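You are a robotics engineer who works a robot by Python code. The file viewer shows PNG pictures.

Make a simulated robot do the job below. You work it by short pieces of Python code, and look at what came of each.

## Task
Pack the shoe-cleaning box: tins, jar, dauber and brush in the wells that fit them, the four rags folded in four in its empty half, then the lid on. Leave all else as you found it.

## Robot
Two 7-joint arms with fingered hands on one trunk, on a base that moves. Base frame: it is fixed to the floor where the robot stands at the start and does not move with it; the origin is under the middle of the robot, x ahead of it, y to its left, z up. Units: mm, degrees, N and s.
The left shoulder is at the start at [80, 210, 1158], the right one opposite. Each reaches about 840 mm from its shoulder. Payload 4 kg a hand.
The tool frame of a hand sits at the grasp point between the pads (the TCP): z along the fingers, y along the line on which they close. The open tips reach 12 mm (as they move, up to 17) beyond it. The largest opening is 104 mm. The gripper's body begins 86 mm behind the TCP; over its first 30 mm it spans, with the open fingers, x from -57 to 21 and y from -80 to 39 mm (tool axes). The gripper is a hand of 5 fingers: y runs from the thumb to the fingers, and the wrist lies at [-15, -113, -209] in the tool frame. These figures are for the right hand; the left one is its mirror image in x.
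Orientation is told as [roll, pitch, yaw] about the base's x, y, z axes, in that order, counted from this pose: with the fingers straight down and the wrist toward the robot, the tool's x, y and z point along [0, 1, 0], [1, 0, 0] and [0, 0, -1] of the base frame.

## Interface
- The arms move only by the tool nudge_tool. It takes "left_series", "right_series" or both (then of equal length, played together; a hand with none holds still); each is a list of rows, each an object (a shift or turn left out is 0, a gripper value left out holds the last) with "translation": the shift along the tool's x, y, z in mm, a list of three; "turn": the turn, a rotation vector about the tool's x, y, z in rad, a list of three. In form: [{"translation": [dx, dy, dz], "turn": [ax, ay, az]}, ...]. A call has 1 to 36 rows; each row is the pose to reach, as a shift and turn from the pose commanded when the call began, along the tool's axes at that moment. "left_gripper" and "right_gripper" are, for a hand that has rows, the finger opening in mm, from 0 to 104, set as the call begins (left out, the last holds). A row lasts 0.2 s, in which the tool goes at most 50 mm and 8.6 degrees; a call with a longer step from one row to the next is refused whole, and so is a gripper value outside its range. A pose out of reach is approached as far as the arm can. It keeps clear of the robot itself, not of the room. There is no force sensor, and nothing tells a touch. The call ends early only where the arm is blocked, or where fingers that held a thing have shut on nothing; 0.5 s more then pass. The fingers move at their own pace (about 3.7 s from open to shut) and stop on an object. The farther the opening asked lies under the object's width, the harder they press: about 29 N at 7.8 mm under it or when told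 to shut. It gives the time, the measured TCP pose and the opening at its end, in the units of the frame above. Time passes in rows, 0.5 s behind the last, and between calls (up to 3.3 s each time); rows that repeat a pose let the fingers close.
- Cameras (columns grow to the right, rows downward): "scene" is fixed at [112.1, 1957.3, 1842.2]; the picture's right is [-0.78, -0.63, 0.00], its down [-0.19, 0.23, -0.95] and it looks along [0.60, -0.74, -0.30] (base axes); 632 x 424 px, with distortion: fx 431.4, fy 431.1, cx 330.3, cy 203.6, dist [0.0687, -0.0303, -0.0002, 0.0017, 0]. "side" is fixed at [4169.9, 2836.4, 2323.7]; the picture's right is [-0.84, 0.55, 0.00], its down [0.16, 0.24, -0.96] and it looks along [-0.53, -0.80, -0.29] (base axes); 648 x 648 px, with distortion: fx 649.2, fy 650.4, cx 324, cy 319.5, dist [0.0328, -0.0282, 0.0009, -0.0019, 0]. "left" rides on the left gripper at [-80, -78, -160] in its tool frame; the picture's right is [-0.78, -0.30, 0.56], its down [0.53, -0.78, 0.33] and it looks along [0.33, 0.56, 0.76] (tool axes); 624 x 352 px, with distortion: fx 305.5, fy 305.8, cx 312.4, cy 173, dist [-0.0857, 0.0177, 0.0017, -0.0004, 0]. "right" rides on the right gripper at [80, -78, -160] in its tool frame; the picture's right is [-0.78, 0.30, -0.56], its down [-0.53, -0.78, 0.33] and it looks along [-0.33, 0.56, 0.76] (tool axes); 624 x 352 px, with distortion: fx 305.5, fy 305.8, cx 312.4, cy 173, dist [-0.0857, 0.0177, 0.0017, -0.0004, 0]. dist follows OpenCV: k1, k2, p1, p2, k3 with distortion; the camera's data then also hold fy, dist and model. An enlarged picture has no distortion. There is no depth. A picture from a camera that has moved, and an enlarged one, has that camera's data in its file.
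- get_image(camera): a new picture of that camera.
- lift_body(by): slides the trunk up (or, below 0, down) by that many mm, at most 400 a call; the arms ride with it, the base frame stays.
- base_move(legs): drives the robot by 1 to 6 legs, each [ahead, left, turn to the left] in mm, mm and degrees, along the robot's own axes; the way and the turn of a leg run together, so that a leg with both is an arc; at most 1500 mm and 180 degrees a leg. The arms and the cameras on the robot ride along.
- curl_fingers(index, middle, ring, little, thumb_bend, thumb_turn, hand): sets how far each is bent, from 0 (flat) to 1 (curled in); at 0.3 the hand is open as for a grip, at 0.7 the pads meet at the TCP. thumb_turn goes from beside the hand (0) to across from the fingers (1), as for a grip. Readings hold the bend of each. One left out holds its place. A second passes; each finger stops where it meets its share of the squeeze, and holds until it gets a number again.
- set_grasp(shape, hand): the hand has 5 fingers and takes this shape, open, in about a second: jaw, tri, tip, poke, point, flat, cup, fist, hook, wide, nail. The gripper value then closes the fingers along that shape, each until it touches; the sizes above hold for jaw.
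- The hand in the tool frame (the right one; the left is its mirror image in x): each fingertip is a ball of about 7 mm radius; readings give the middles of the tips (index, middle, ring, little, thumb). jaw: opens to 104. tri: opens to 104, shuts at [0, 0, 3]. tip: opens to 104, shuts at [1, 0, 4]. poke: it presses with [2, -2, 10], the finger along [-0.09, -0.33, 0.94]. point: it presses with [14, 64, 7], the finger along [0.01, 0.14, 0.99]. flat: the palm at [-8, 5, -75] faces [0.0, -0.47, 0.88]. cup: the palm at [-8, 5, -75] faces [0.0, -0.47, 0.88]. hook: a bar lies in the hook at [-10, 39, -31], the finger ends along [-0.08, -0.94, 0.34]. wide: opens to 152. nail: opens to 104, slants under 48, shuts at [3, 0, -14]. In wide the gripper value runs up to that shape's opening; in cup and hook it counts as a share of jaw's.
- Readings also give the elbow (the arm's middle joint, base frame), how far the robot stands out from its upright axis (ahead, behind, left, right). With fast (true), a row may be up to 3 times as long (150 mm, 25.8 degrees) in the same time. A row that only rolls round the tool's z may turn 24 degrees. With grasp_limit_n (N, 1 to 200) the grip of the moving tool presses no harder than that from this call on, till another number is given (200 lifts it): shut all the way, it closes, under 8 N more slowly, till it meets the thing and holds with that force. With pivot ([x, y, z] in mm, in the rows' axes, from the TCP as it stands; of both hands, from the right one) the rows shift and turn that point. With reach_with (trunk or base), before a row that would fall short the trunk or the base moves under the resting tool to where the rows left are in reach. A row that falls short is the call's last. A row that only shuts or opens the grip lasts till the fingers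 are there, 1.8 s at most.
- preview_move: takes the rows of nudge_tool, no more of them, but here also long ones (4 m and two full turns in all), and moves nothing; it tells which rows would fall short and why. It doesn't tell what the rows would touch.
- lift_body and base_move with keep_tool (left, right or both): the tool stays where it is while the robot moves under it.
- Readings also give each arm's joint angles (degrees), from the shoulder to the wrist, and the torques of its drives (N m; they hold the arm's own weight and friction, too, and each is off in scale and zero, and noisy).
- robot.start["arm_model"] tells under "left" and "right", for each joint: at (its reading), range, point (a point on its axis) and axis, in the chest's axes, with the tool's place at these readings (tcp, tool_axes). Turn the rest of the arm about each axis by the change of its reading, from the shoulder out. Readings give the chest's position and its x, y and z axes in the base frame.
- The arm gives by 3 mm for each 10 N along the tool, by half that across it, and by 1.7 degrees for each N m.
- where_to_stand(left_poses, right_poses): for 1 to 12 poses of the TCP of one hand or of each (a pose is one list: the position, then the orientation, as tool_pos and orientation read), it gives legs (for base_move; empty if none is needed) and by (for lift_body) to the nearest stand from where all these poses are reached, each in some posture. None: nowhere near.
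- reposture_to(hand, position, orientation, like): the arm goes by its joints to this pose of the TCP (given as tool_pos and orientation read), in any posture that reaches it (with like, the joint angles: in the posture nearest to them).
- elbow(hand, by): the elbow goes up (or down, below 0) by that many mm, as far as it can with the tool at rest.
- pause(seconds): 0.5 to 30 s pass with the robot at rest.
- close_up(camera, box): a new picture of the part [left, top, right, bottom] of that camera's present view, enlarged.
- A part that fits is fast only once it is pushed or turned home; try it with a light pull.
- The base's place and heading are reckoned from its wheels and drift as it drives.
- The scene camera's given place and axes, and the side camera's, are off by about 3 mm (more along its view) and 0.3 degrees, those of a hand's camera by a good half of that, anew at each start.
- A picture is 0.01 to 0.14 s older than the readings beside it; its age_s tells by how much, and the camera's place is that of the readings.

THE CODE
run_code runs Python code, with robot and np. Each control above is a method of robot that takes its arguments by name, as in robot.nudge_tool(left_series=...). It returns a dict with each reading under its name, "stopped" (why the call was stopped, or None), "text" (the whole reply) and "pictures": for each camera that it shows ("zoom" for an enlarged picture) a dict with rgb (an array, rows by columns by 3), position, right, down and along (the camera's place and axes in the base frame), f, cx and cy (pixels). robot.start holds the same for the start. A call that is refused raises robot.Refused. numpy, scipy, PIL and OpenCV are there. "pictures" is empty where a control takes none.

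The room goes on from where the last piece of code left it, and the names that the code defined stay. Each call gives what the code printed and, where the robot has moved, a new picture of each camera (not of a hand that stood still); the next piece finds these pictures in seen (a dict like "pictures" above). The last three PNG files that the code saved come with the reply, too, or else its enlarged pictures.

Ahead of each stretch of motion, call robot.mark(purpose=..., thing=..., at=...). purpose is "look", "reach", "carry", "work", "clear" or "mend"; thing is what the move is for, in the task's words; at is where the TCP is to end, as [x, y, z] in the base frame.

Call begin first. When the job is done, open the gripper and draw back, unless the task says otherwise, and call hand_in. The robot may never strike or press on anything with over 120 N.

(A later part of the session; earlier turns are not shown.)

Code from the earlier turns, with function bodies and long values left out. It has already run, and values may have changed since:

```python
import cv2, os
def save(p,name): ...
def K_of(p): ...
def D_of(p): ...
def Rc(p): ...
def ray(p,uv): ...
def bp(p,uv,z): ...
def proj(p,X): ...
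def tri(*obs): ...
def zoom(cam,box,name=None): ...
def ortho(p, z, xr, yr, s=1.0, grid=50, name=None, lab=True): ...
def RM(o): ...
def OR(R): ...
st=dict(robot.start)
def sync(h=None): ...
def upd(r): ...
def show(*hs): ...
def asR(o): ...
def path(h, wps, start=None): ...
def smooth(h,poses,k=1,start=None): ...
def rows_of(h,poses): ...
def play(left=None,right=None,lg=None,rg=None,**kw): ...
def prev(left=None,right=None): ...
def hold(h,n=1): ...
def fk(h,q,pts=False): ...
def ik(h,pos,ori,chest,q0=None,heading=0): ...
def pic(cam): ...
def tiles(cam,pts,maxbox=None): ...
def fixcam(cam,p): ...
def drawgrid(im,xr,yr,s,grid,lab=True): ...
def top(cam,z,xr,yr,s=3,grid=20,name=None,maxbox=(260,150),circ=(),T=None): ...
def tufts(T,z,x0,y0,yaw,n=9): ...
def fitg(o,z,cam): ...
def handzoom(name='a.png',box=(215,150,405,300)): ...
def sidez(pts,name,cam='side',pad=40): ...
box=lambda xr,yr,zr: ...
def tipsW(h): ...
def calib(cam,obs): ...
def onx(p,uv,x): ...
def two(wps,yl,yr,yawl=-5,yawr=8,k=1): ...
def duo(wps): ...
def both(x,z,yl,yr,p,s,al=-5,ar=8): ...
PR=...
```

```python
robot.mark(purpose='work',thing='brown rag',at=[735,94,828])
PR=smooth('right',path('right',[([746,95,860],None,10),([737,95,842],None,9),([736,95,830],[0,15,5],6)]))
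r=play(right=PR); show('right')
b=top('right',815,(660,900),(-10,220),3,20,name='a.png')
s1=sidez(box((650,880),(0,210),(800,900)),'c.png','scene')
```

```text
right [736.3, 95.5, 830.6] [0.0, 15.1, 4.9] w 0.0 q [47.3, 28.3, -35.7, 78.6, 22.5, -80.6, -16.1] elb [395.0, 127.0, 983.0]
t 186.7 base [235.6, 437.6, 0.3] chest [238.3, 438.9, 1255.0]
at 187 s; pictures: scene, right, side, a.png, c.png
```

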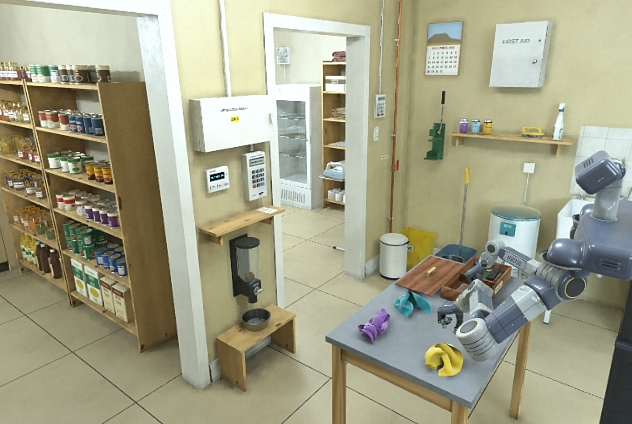

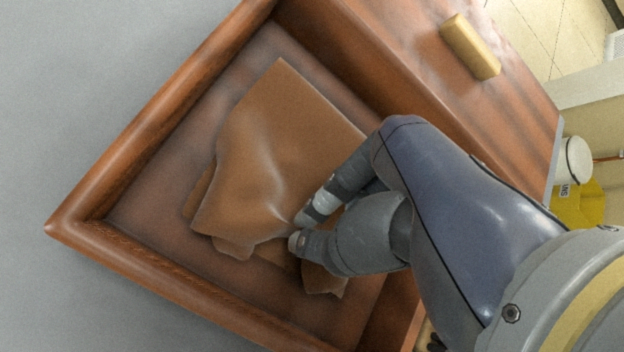

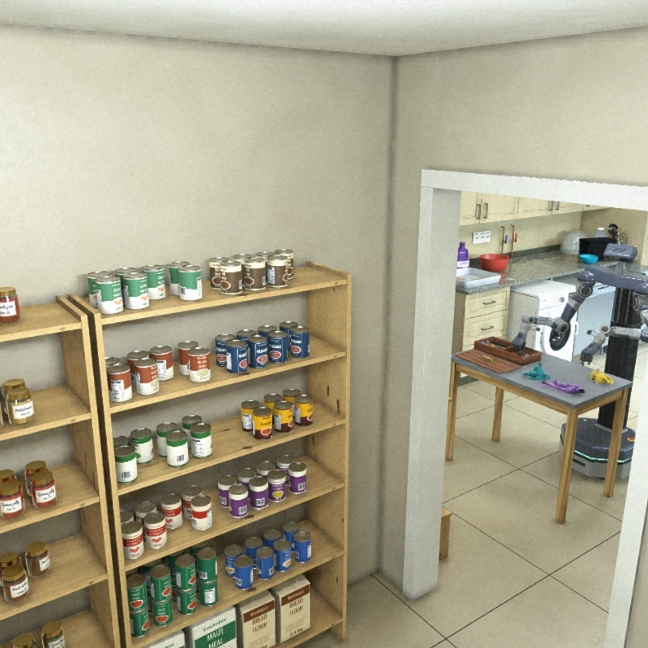

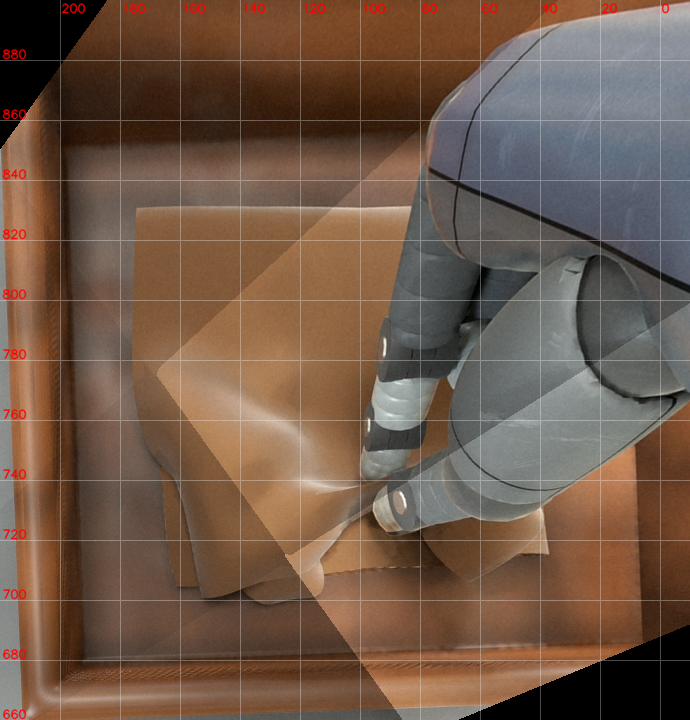

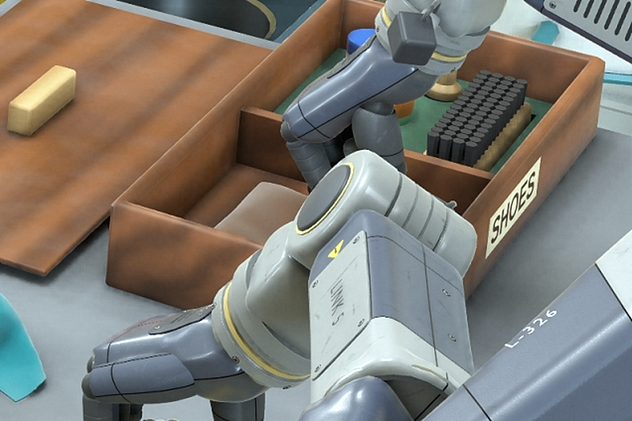

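```python
r=play(right=path('right',[([735,95,823],[0,3,5],5)])); show('right')
robot.mark(purpose='clear',thing='brown rag',at=[735,110,920])
r=play(right=hold('right',1),rg=34); show('right')
r=play(right=smooth('right',path('right',[([735,95,845],None,12),([745,90,925],[0,3,10],25)]))); show('right')
b=top('right',815,(660,900),(-10,220),3,20,name='a.png')
s1=sidez(box((650,880),(0,210),(800,900)),'c.png','scene'); zoom('right',[100,140,340,350],'b.png');
```

```text
right [735.6, 96.1, 823.6] [0.1, 2.7, 5.0] w 0.0 q [53.2, 18.1, -33.9, 85.4, 24.2, -68.9, -24.8] elb [354.0, 161.0, 965.0]
t 187.6 base [235.6, 437.6, 0.3] chest [237.9, 439.1, 1254.9]
right [735.5, 96.3, 822.4] [0.1, 2.7, 5.0] w 37.6 q [53.2, 18.0, -33.9, 85.4, 24.2, -68.8, -24.9] elb [354.0, 161.0, 965.0]
t 188.9 base [235.6, 437.6, 0.3] chest [238.3, 439.0, 1254.9]
STOPPED: stopped in row 3 (right hand): the held thing left the tool; the commanded pose is now the measured one
right off by 65.0 [ -7.5   4.7 -64.4]
time_s: 189.9
left_tool_pos: [673.0, 544.6, 885.5]
left_orientation: [-0.1, 0.1, -9.7]
left_width: 29.1
left_shape: tip
left_bend: [0.58, 0.93, 0.95, 0.96, 0.58, 1.0]
left_fingertips: [[-0.2, 21.5, 4.3], [7.8, -4.3, -46.7], [25.1, -7.0, -55.0], [36.1, -8.0, -62.3], [0.4, -23.2, 2.8]]
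left_joint angles: [51.1, 57.9, -109.1, 112.1, 20.1, -68.4, 65.1]
left_joint torques: [-0.31, 7.83, 3.26, 3.38, -0.65, 0.32, 0.05]
left_elbow: [461.0, 862.0, 1101.0]
right_tool_pos: [737.5, 94.7, 860.6]
right_orientation: [0.0, 2.8, 5.9]
right_width: 33.6
right_shape: tip
right_bend: [0.57, 0.95, 0.96, 0.97, 0.57,
right [737.5, 94.7, 860.6] [0.0, 2.8, 5.9] w 33.6 q [52.5, 21.2, -33.2, 89.5, 25.3, -75.4, -23.0] elb [365.0, 149.0, 969.0]
t 189.9 base [235.6, 437.6, 0.3] chest [238.5, 438.8, 1254.9]
at 190 s; pictures: scene, right, side, a.png, c.png, b.png
```

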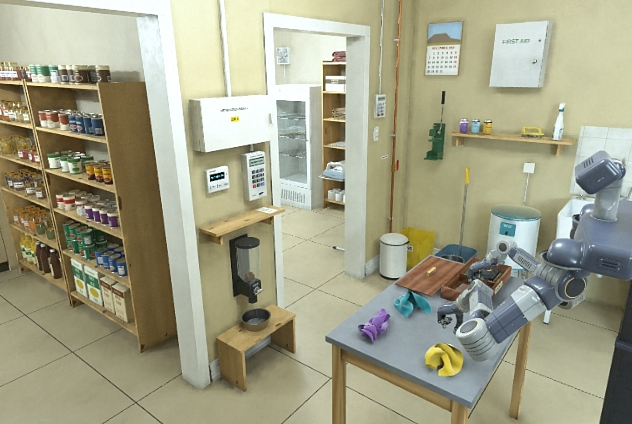

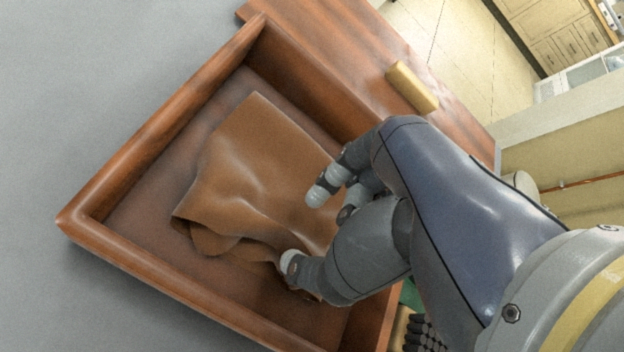

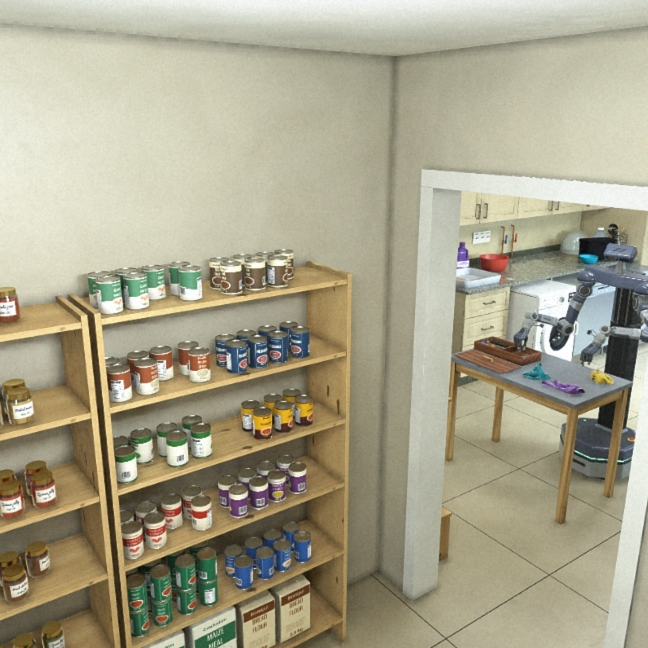

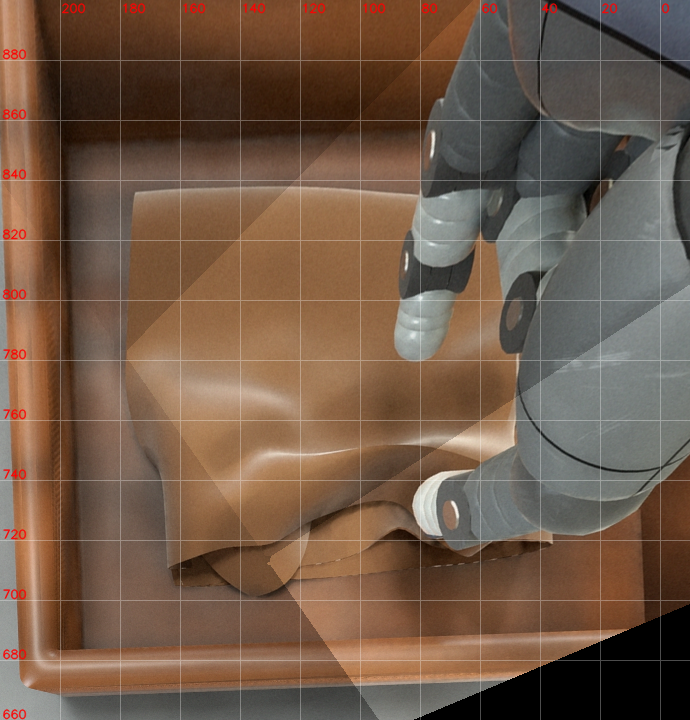

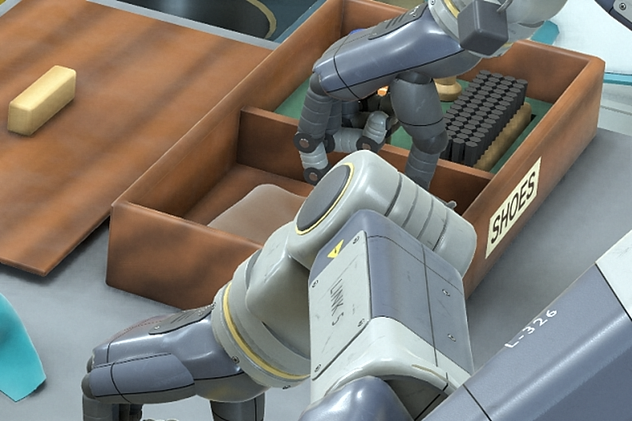

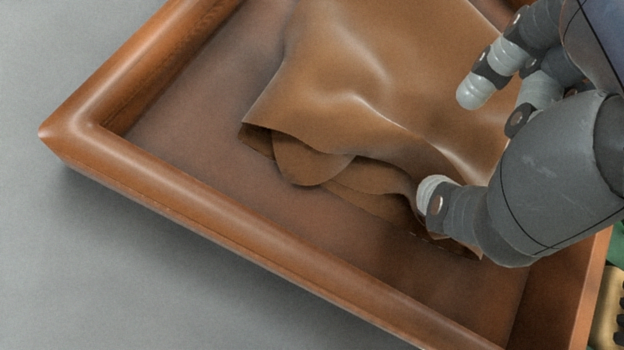

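```python
zoom('right',[160,190,270,275],'a.png'); zoom('right',[240,225,340,315],'b.png'); d1=sidez(box((680,860),(20,200),(800,860)),'c.png')
```

```text
at 190 s; pictures: a.png, b.png, c.png
```

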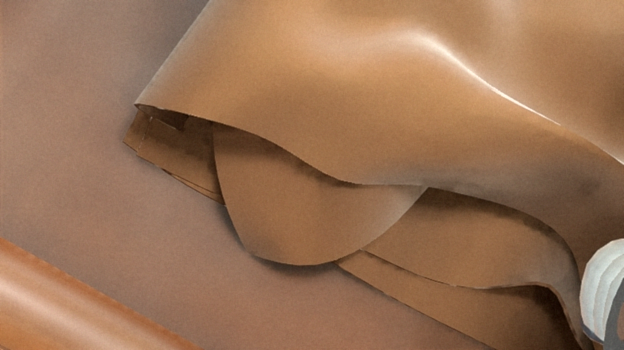

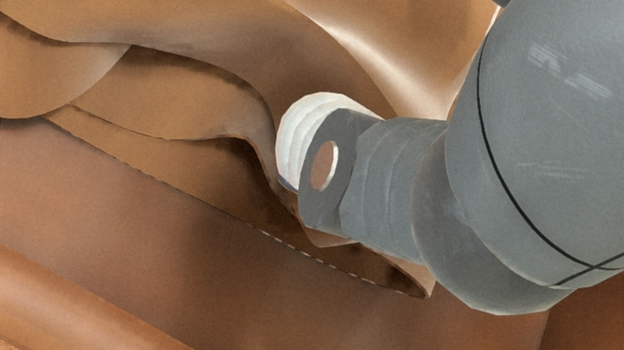

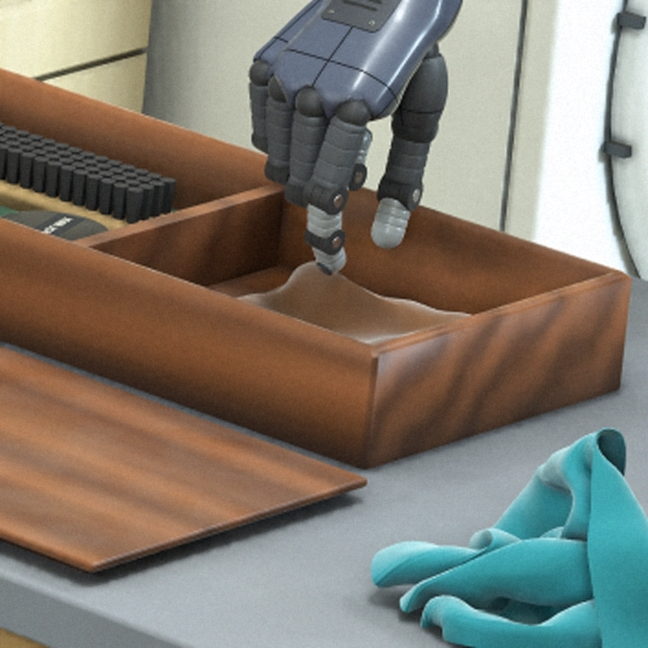

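```python
robot.mark(purpose='mend',thing='brown rag',at=[712,120,824])
r=play(right=path('right',[([722,112,890],[0,-10,5],18)]))
r=upd(robot.set_grasp(shape='poke',hand='right')); print(st['right_fingertips'])
def tcp_for(pt,ori,off): return np.array(pt,float)-RM(ori)@np.array(off,float)
off=np.array(st['right_fingertips'][0])
r=play(right=path('right',[(tcp_for([709,121,846],[0,-10,5],off),None,15)])); show('right'); print(tipsW('right'))
b=top('right',816,(680,780),(70,190),6,10,name='a.png'); zoom('right',[200,170,380,310],'b.png');
```

```text
[[2.0, 1.4, 2.9], [-8.9, -3.4, -41.0], [-25.0, -6.5, -51.8], [-37.3, -9.3, -56.0], [11.3, -2.3, -37.1]]
right [707.1, 119.1, 848.8] [-0.1, -10.0, 5.0] w 0.0 q [58.7, 2.0, -29.6, 100.1, 28.2, -62.7, -37.6] elb [305.0, 230.0, 955.0]
t 193.8 base [235.6, 437.6, 0.3] chest [238.1, 439.1, 1254.9]
[[707.46 120.73 845.94]
 [695.01 109.69 894.68]
 [692.95  92.46 901.6 ]
 [691.37  80.39 907.86]
 [696.48 124.47 888.84]]
at 194 s; pictures: scene, right, side, a.png, b.png
```

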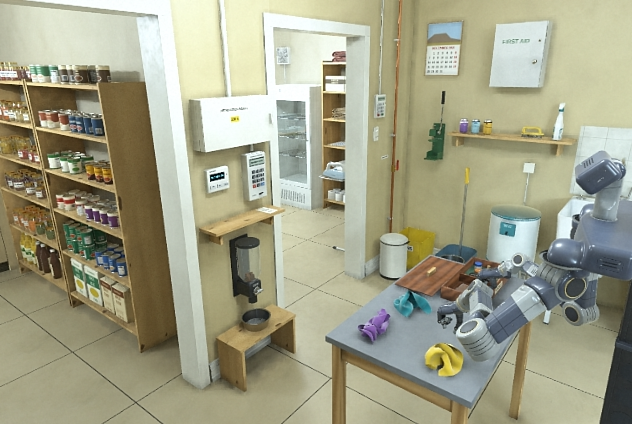

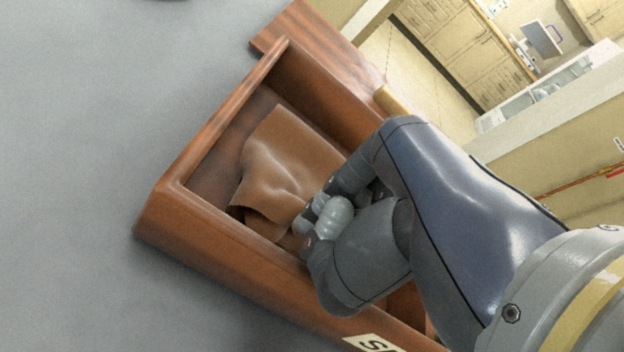

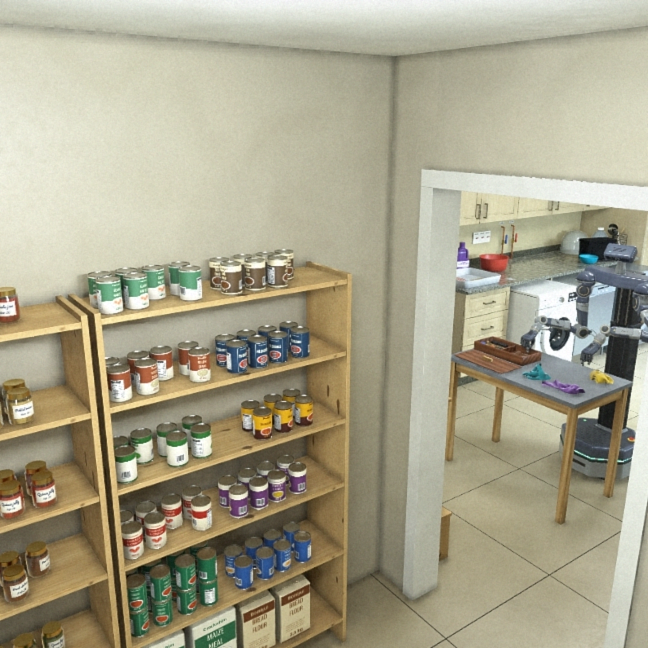

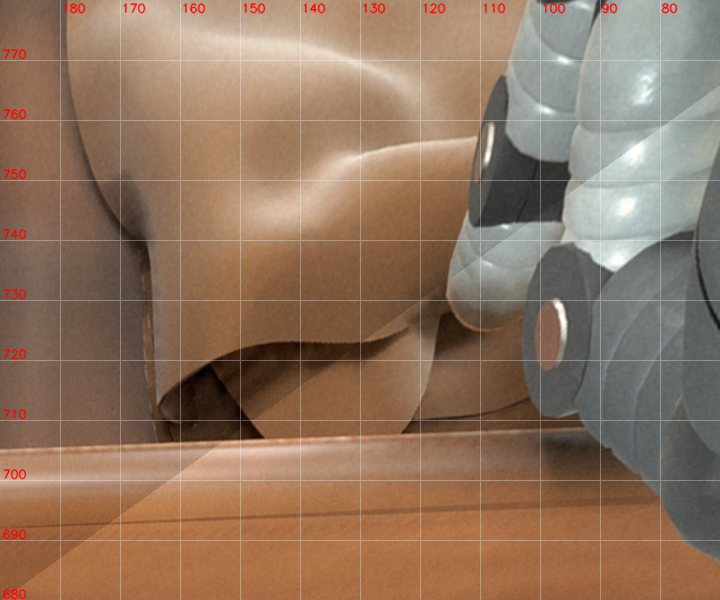

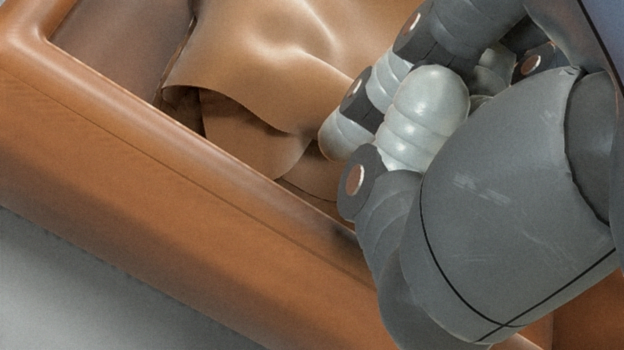

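```python
o=[0,-3,72]
P=smooth('right',path('right',[(tcp_for([710,124,856],[0,-6,40],off),[0,-6,40],15),(tcp_for([710,124,842],o,off),o,15),(tcp_for([709,125,820.5],o,off),o,7)]))
prev(right=P)
r=play(right=P); show('right'); print(tipsW('right')[0])
b=top('right',815,(680,780),(70,190),6,10,name='a.png'); zoom('right',[200,140,380,290],'b.png');
```

```text
every row is in reach
right fingertips at the last pose, as now bent (base frame): [[708.0, 124.0, 820.0], [717.0, 114.0, 870.0], [731.0, 106.0, 878.0], [742.0, 101.0, 885.0], [703.0, 120.0, 864.0]]
right [710.2, 122.7, 823.5] [0.2, -3.1, 72.1] w 0.0 q [52.5, 34.2, -35.9, 63.3, 59.4, -93.4, -90.8] elb [402.0, 99.0, 998.0]
t 197.0 base [235.6, 437.6, 0.3] chest [238.6, 438.6, 1255.0]
[708.72 123.34 820.61]
at 197 s; pictures: scene, right, side, a.png, b.png
```

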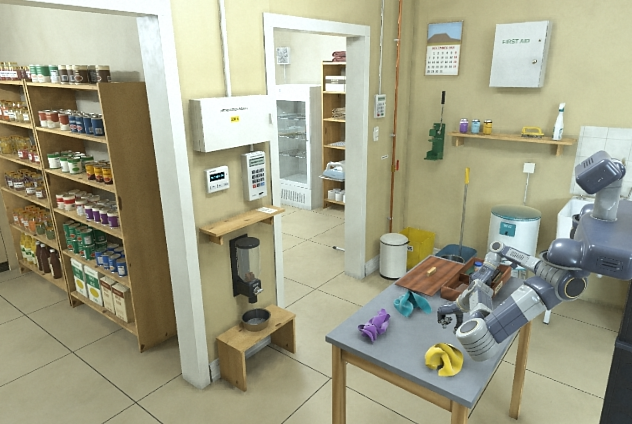

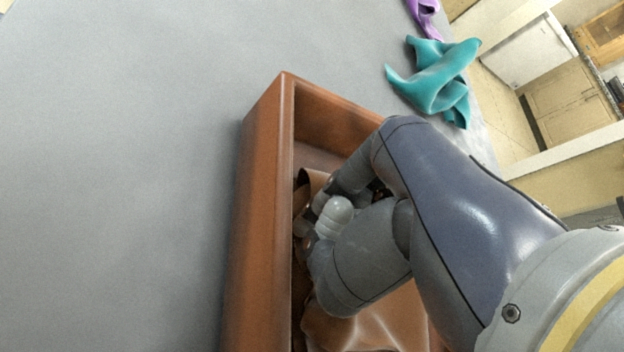

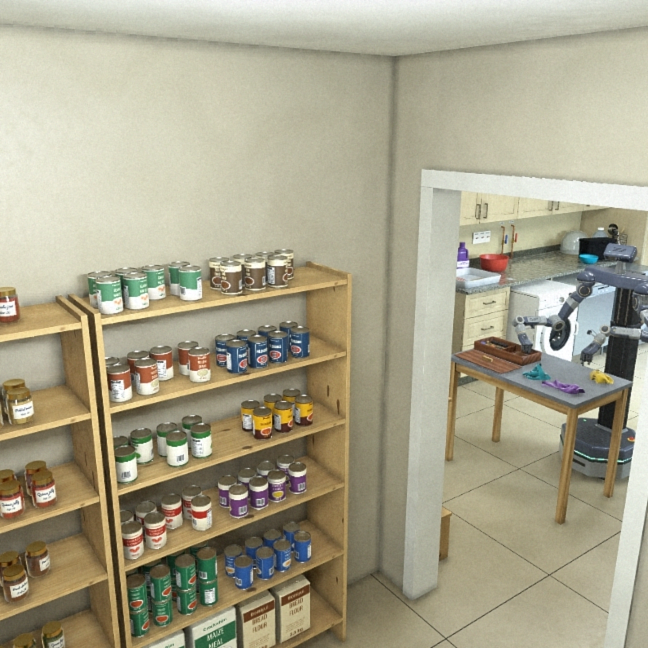

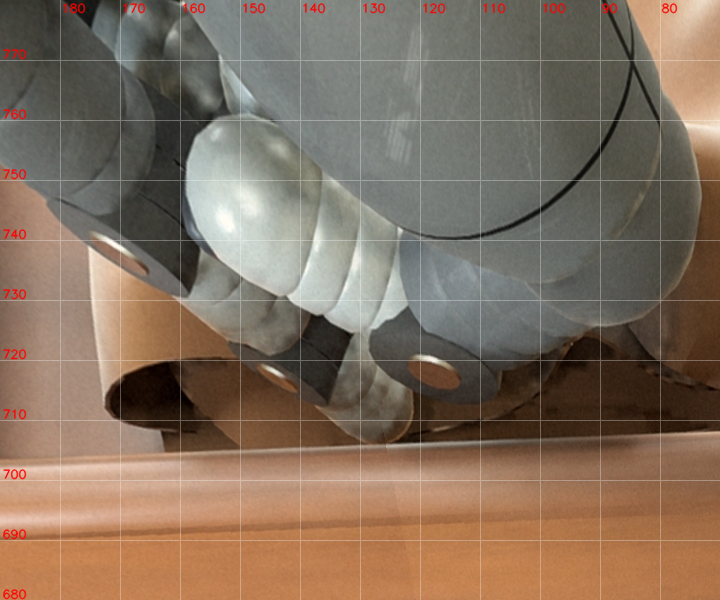

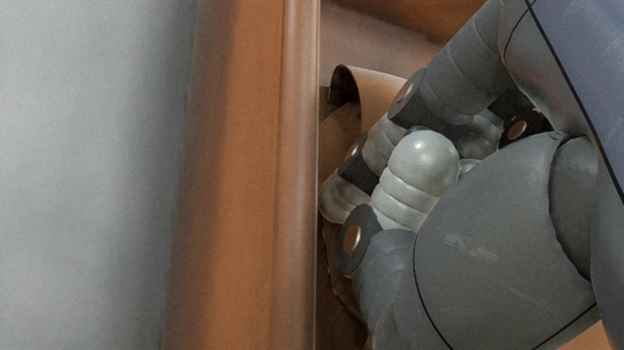

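```python
r=play(right=path('right',[(tcp_for([709,125,818],o,off),o,3)])); print(tipsW('right')[0])
P=path('right',[(tcp_for([705,162,818],o,off),o,6),(tcp_for([705,165,835],o,off),o,10)])
P+=smooth('right',path('right',[([735,140,900],[0,5,30],20)],P[-1]),start=P[-1])
r=play(right=P); show('right')
b=top('right',815,(660,900),(-10,220),3,20,name='a.png'); top('right',815,(680,780),(70,190),6,10,name='b.png');
```

```text
[708.52 123.24 817.91]
right [734.9, 139.7, 900.5] [0.0, 4.9, 30.0] w 0.0 q [49.5, 28.7, -35.0, 89.9, 37.7, -87.7, -37.0] elb [393.0, 123.0, 985.0]
t 200.9 base [235.6, 437.6, 0.3] chest [238.5, 439.0, 1255.4]
at 201 s; pictures: scene, right, side, a.png, b.png
```

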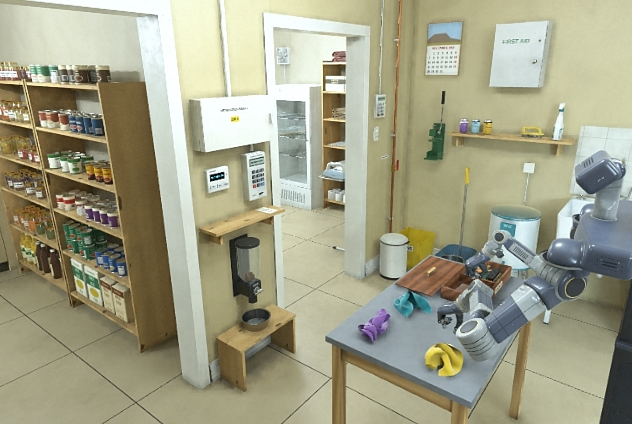

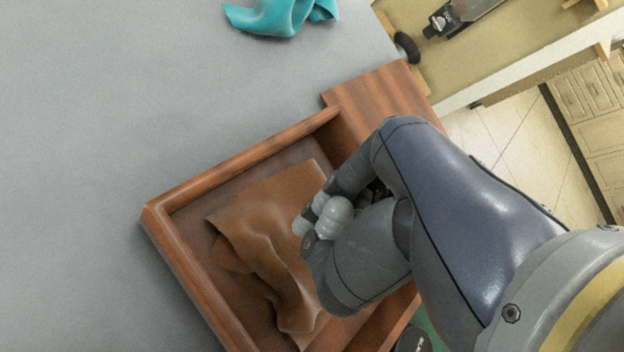

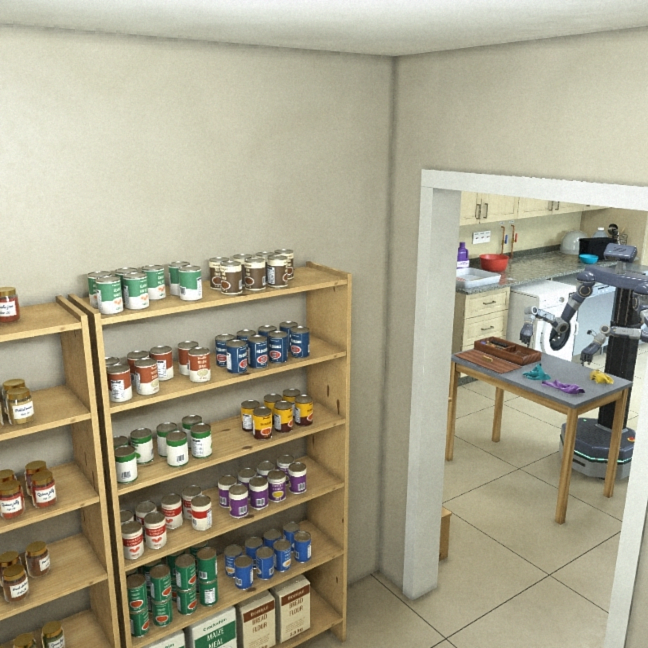

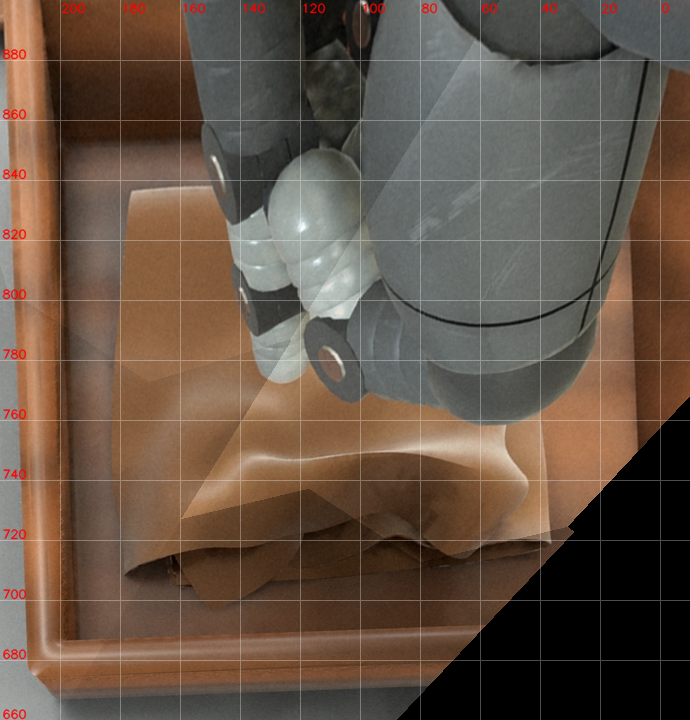

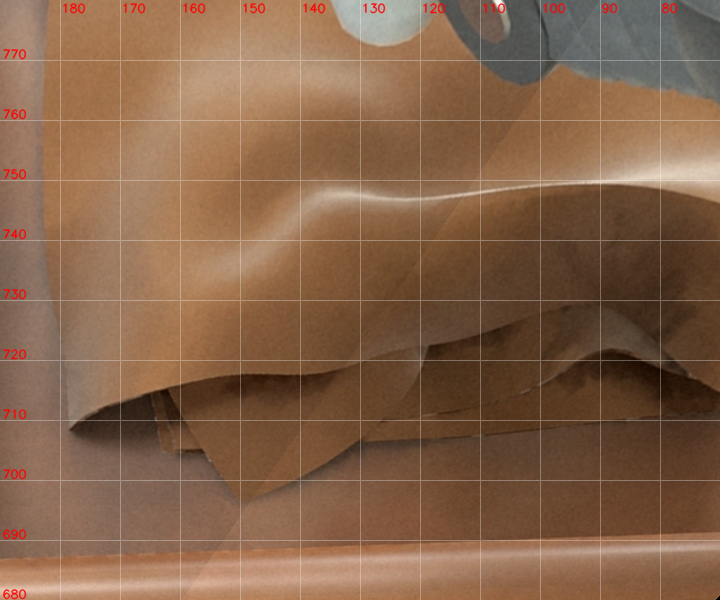

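```python
robot.mark(purpose='work',thing='brown rag',at=[713,92,822])
o=[0,0,60]
P=smooth('right',path('right',[(tcp_for([731,90,858],o,off),o,18),(tcp_for([729,90,832],o,off),o,10),(tcp_for([725,90,820],o,off),o,6),(tcp_for([711,90,818],o,off),o,5),(tcp_for([711,90,835],o,off),o,10),([725,110,900],[0,5,30],22)]))
prev(right=P)
r=play(right=P); show('right')
b=top('right',815,(660,900),(-10,220),3,20,name='a.png'); d1=sidez(box((680,860),(20,200),(800,860)),'b.png')
s1=sidez(box((580,740),(560,730),(800,860)),'c.png','scene')
```

```text
every row is in reach
right fingertips at the last pose, as now bent (base frame): [[724.0, 111.0, 897.0], [729.0, 102.0, 947.0], [735.0, 87.0, 956.0], [741.0, 76.0, 963.0], [722.0, 115.0, 941.0]]
right [724.8, 110.2, 900.2] [0.2, 5.1, 30.0] w 0.0 q [53.4, 29.4, -34.2, 88.8, 39.8, -89.3, -41.2] elb [387.0, 116.0, 986.0]
t 205.2 base [235.6, 437.6, 0.3] chest [238.7, 438.7, 1255.1]
at 205 s; pictures: scene, right, side, a.png, b.png, c.png
```

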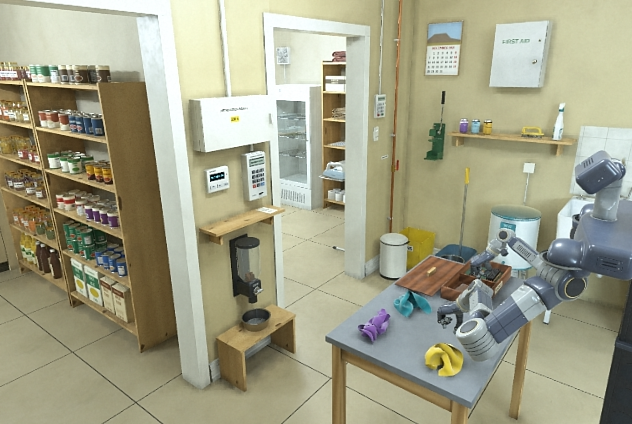

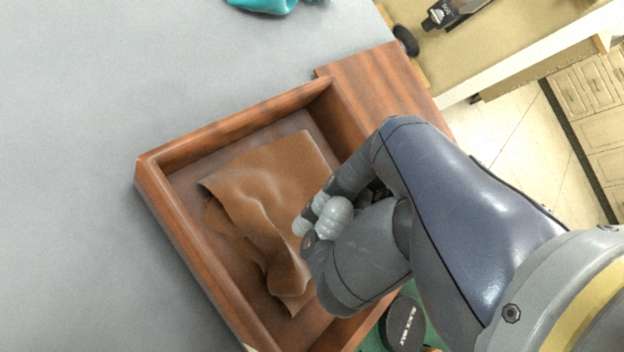

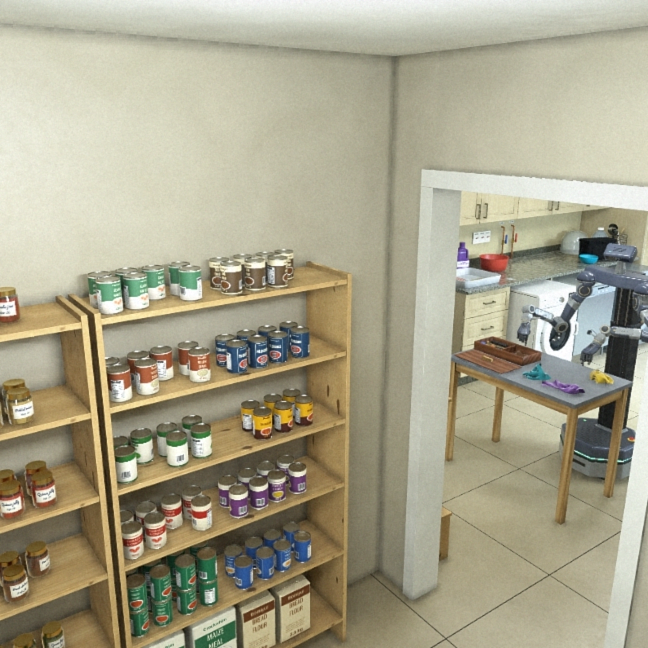

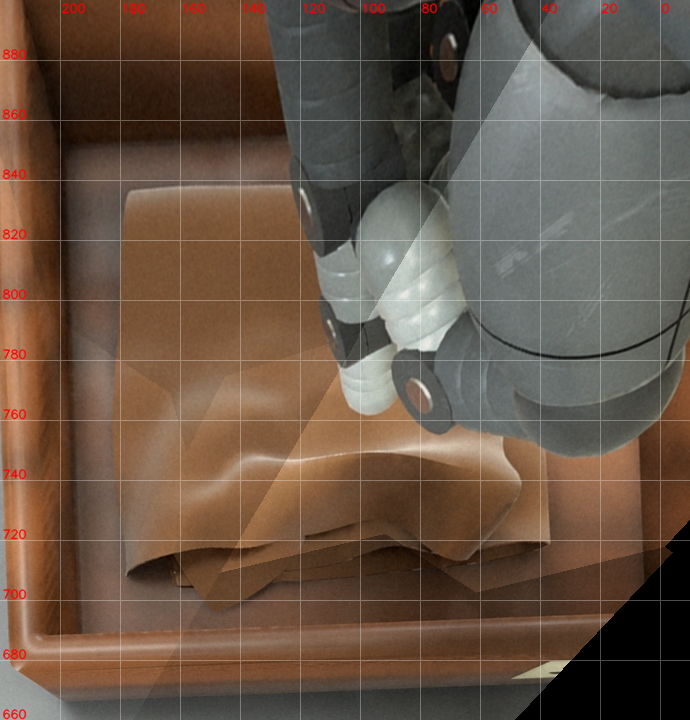

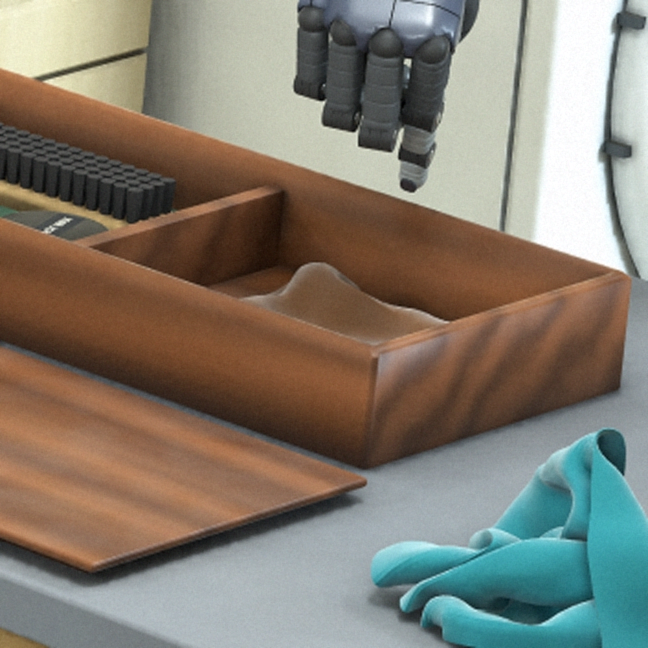

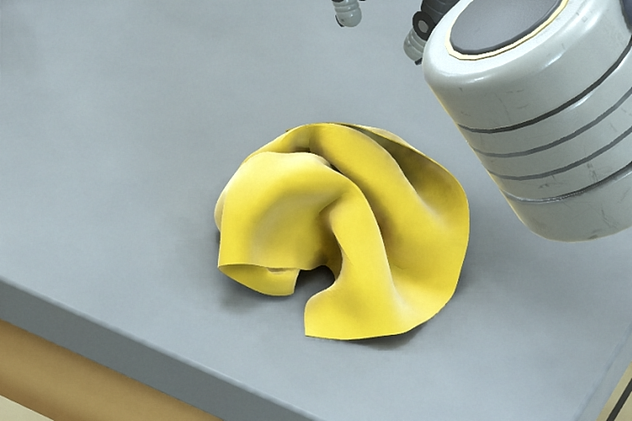

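```python
o=[0,8,65]
P=smooth('right',path('right',[(tcp_for([737,72,862],o,off),o,18),(tcp_for([734,66,838],o,off),o,9),(tcp_for([729,56,823],o,off),o,6),(tcp_for([723,41,820.5],o,off),o,5),(tcp_for([723,41,840],o,off),o,10),([725,100,905],[0,5,25],22)]))
prev(right=P)
r=play(right=P); show('right')
b=top('right',815,(660,900),(-10,220),3,20,name='a.png'); d1=sidez(box((680,860),(20,200),(800,860)),'b.png')
```

```text
every row is in reach
right fingertips at the last pose, as now bent (base frame): [[724.0, 102.0, 902.0], [729.0, 92.0, 952.0], [733.0, 76.0, 960.0], [738.0, 65.0, 968.0], [723.0, 105.0, 946.0]]
right [725.0, 100.5, 905.4] [0.2, 5.1, 24.7] w 0.0 q [53.7, 29.3, -33.4, 89.9, 37.7, -89.0, -36.9] elb [386.0, 116.0, 985.0]
t 210.3 base [235.6, 437.6, 0.3] chest [238.4, 439.1, 1255.1]
at 210 s; pictures: scene, right, side, a.png, b.png
```

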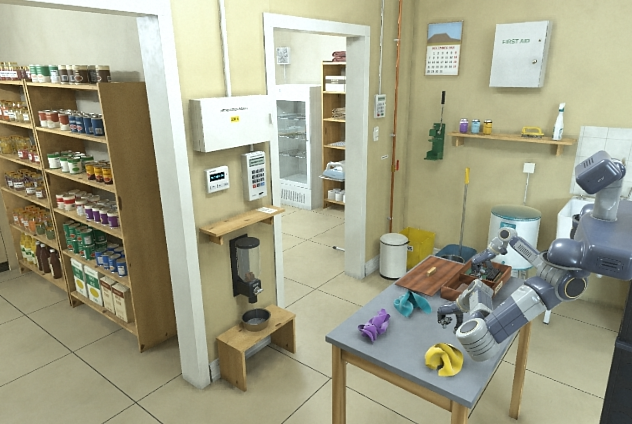

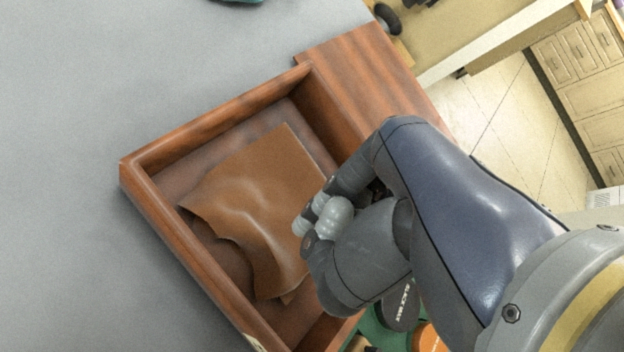

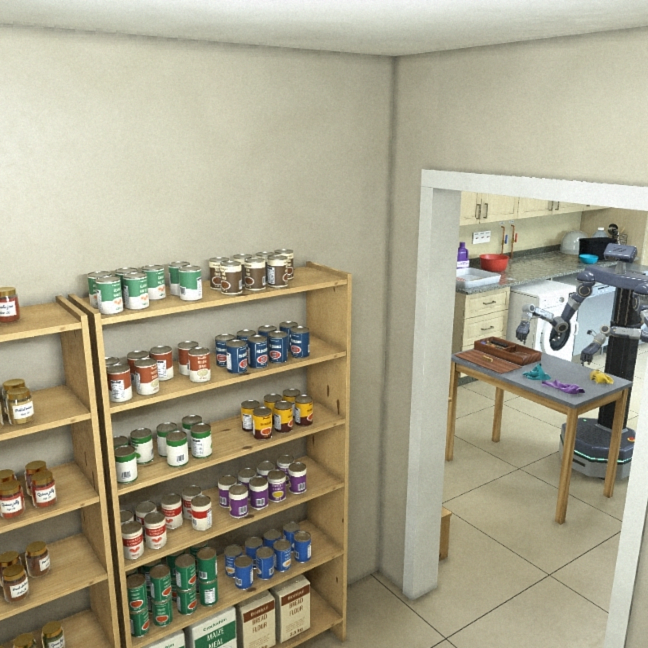

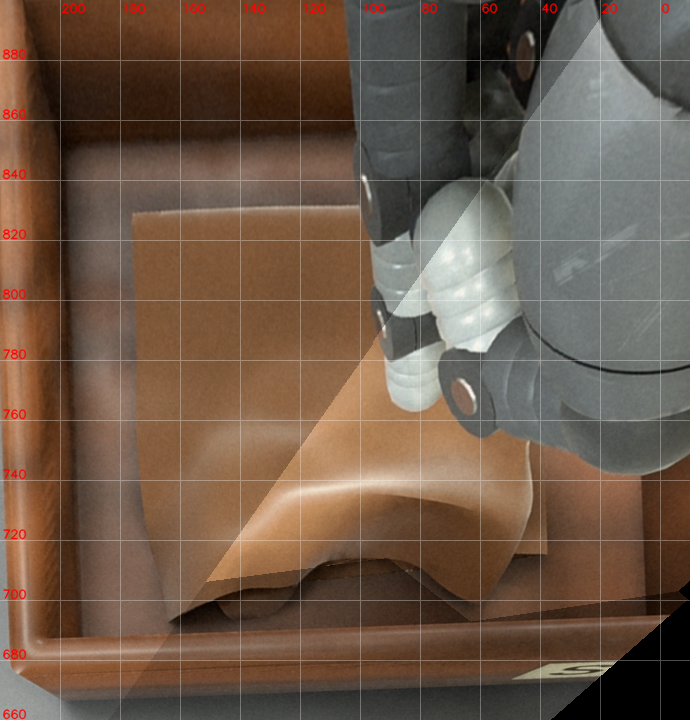

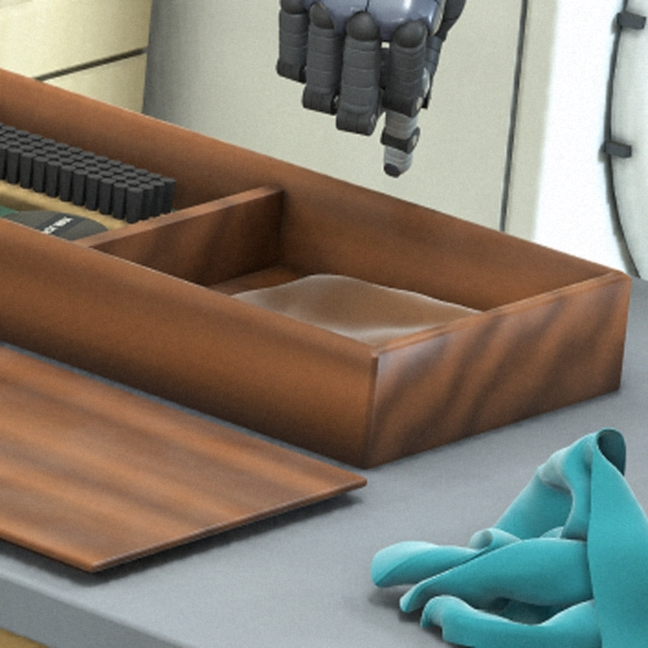

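```python
sy=sidez(box((590,720),(590,720),(800,860)),'a.png','scene')
dy=zoom('side',[584,362,620,390]); dy=fixcam('side',dy); im=cv2.resize(dy['rgb'][150:500,130:560],None,fx=2.3,fy=2.3,interpolation=cv2.INTER_CUBIC); save(im,'b.png')
ly=zoom('left',[200,270,370,352],'c.png')
```

```text
at 210 s; pictures: a.png, b.png, c.png
```

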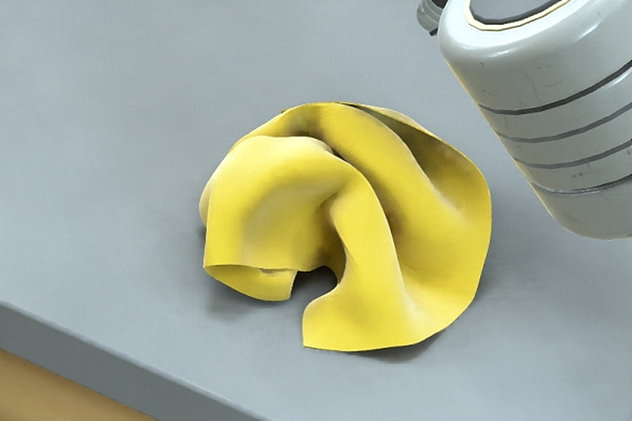

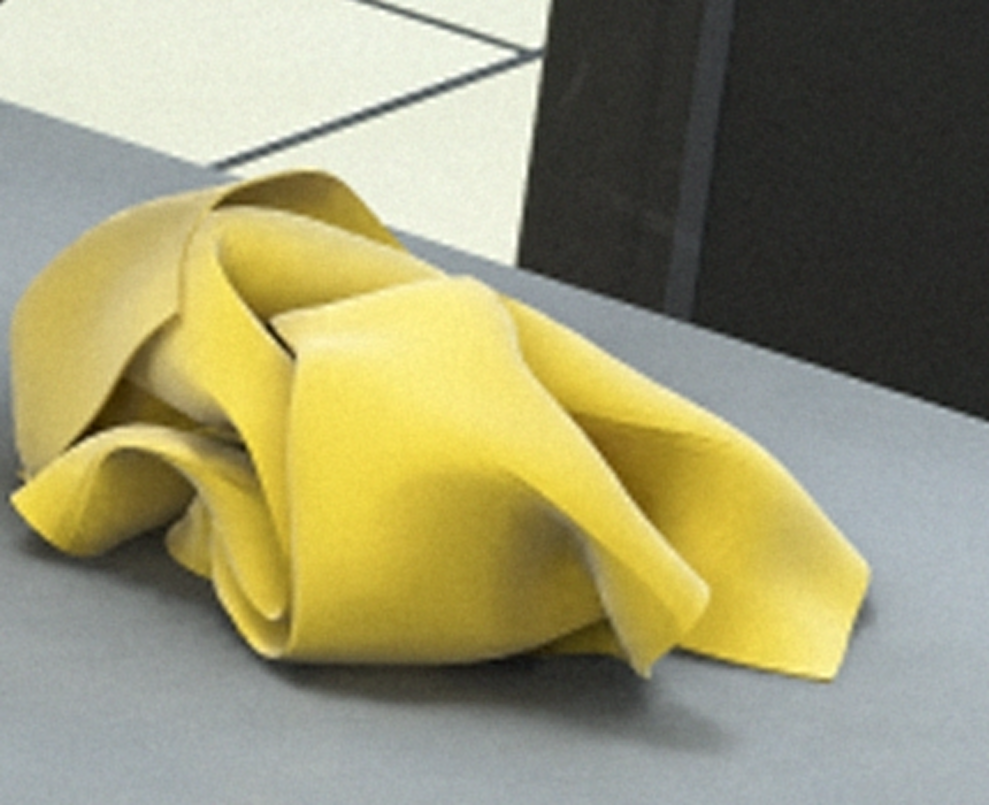

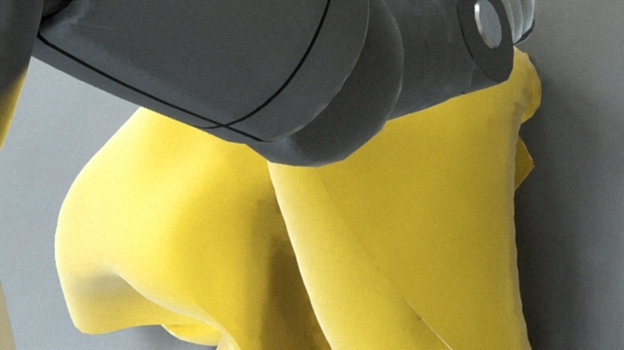

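```python
print(tri((sy,(305,347)),(dy,(832/2.3+130,680/2.3+150))), bp(sy,(305,347),802))
robot.mark(purpose='reach',thing='yellow rag',at=[632,690,812])
r=upd(robot.set_grasp(shape='tip',hand='right'))
PL=smooth('left',path('left',[([650,620,905],[0,0,-30],25),([628,690,900],[0,0,-50],25),([628,690,875],None,15)]))
PR=smooth('right',path('right',[([690,200,925],[0,0,30],30),([640,270,925],[0,0,35],30)]))
prev(left=PL,right=PR)
r=play(left=PL,right=PR,lg=28,rg=36); show()
a=top('left',802,(560,740),(570,750),4,10,name='a.png'); zoom('left',[270,100,500,330],'b.png');
```

```text
(array([631.7, 714.2, 799.7]), [1.4, 1.4]) [629.93 719.1  802.  ]
every row is in reach
left fingertips at the last pose, as now bent (base frame): [[640.0, 673.0, 872.0], [630.0, 698.0, 922.0], [641.0, 711.0, 930.0], [648.0, 719.0, 937.0], [611.0, 707.0, 873.0]]
right fingertips at the last pose, as now bent (base frame): [[686.0, 302.0, 922.0], [642.0, 260.0, 972.0], [648.0, 245.0, 980.0], [654.0, 236.0, 987.0], [594.0, 238.0, 923.0]]
left [626.5, 690.1, 875.4] [0.0, -0.1, -49.6] w 27.7 q [74.4, 89.5, -129.8, 105.9, 104.1, -17.6, -37.3] elb [380.0, 943.0, 1266.0]
right [639.7, 269.8, 924.8] [0.0, 0.2, 35.0] w 36.7 q [49.1, 4.9, -41.6, 119.3, 26.8, -92.8, -32.8] elb [314.0, 212.0, 955.0]
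t 214.5 base [235.6, 437.6, 0.3] chest [238.0, 439.9, 1255.2]
at 215 s; pictures: scene, right, left, side, a.png, b.png
```

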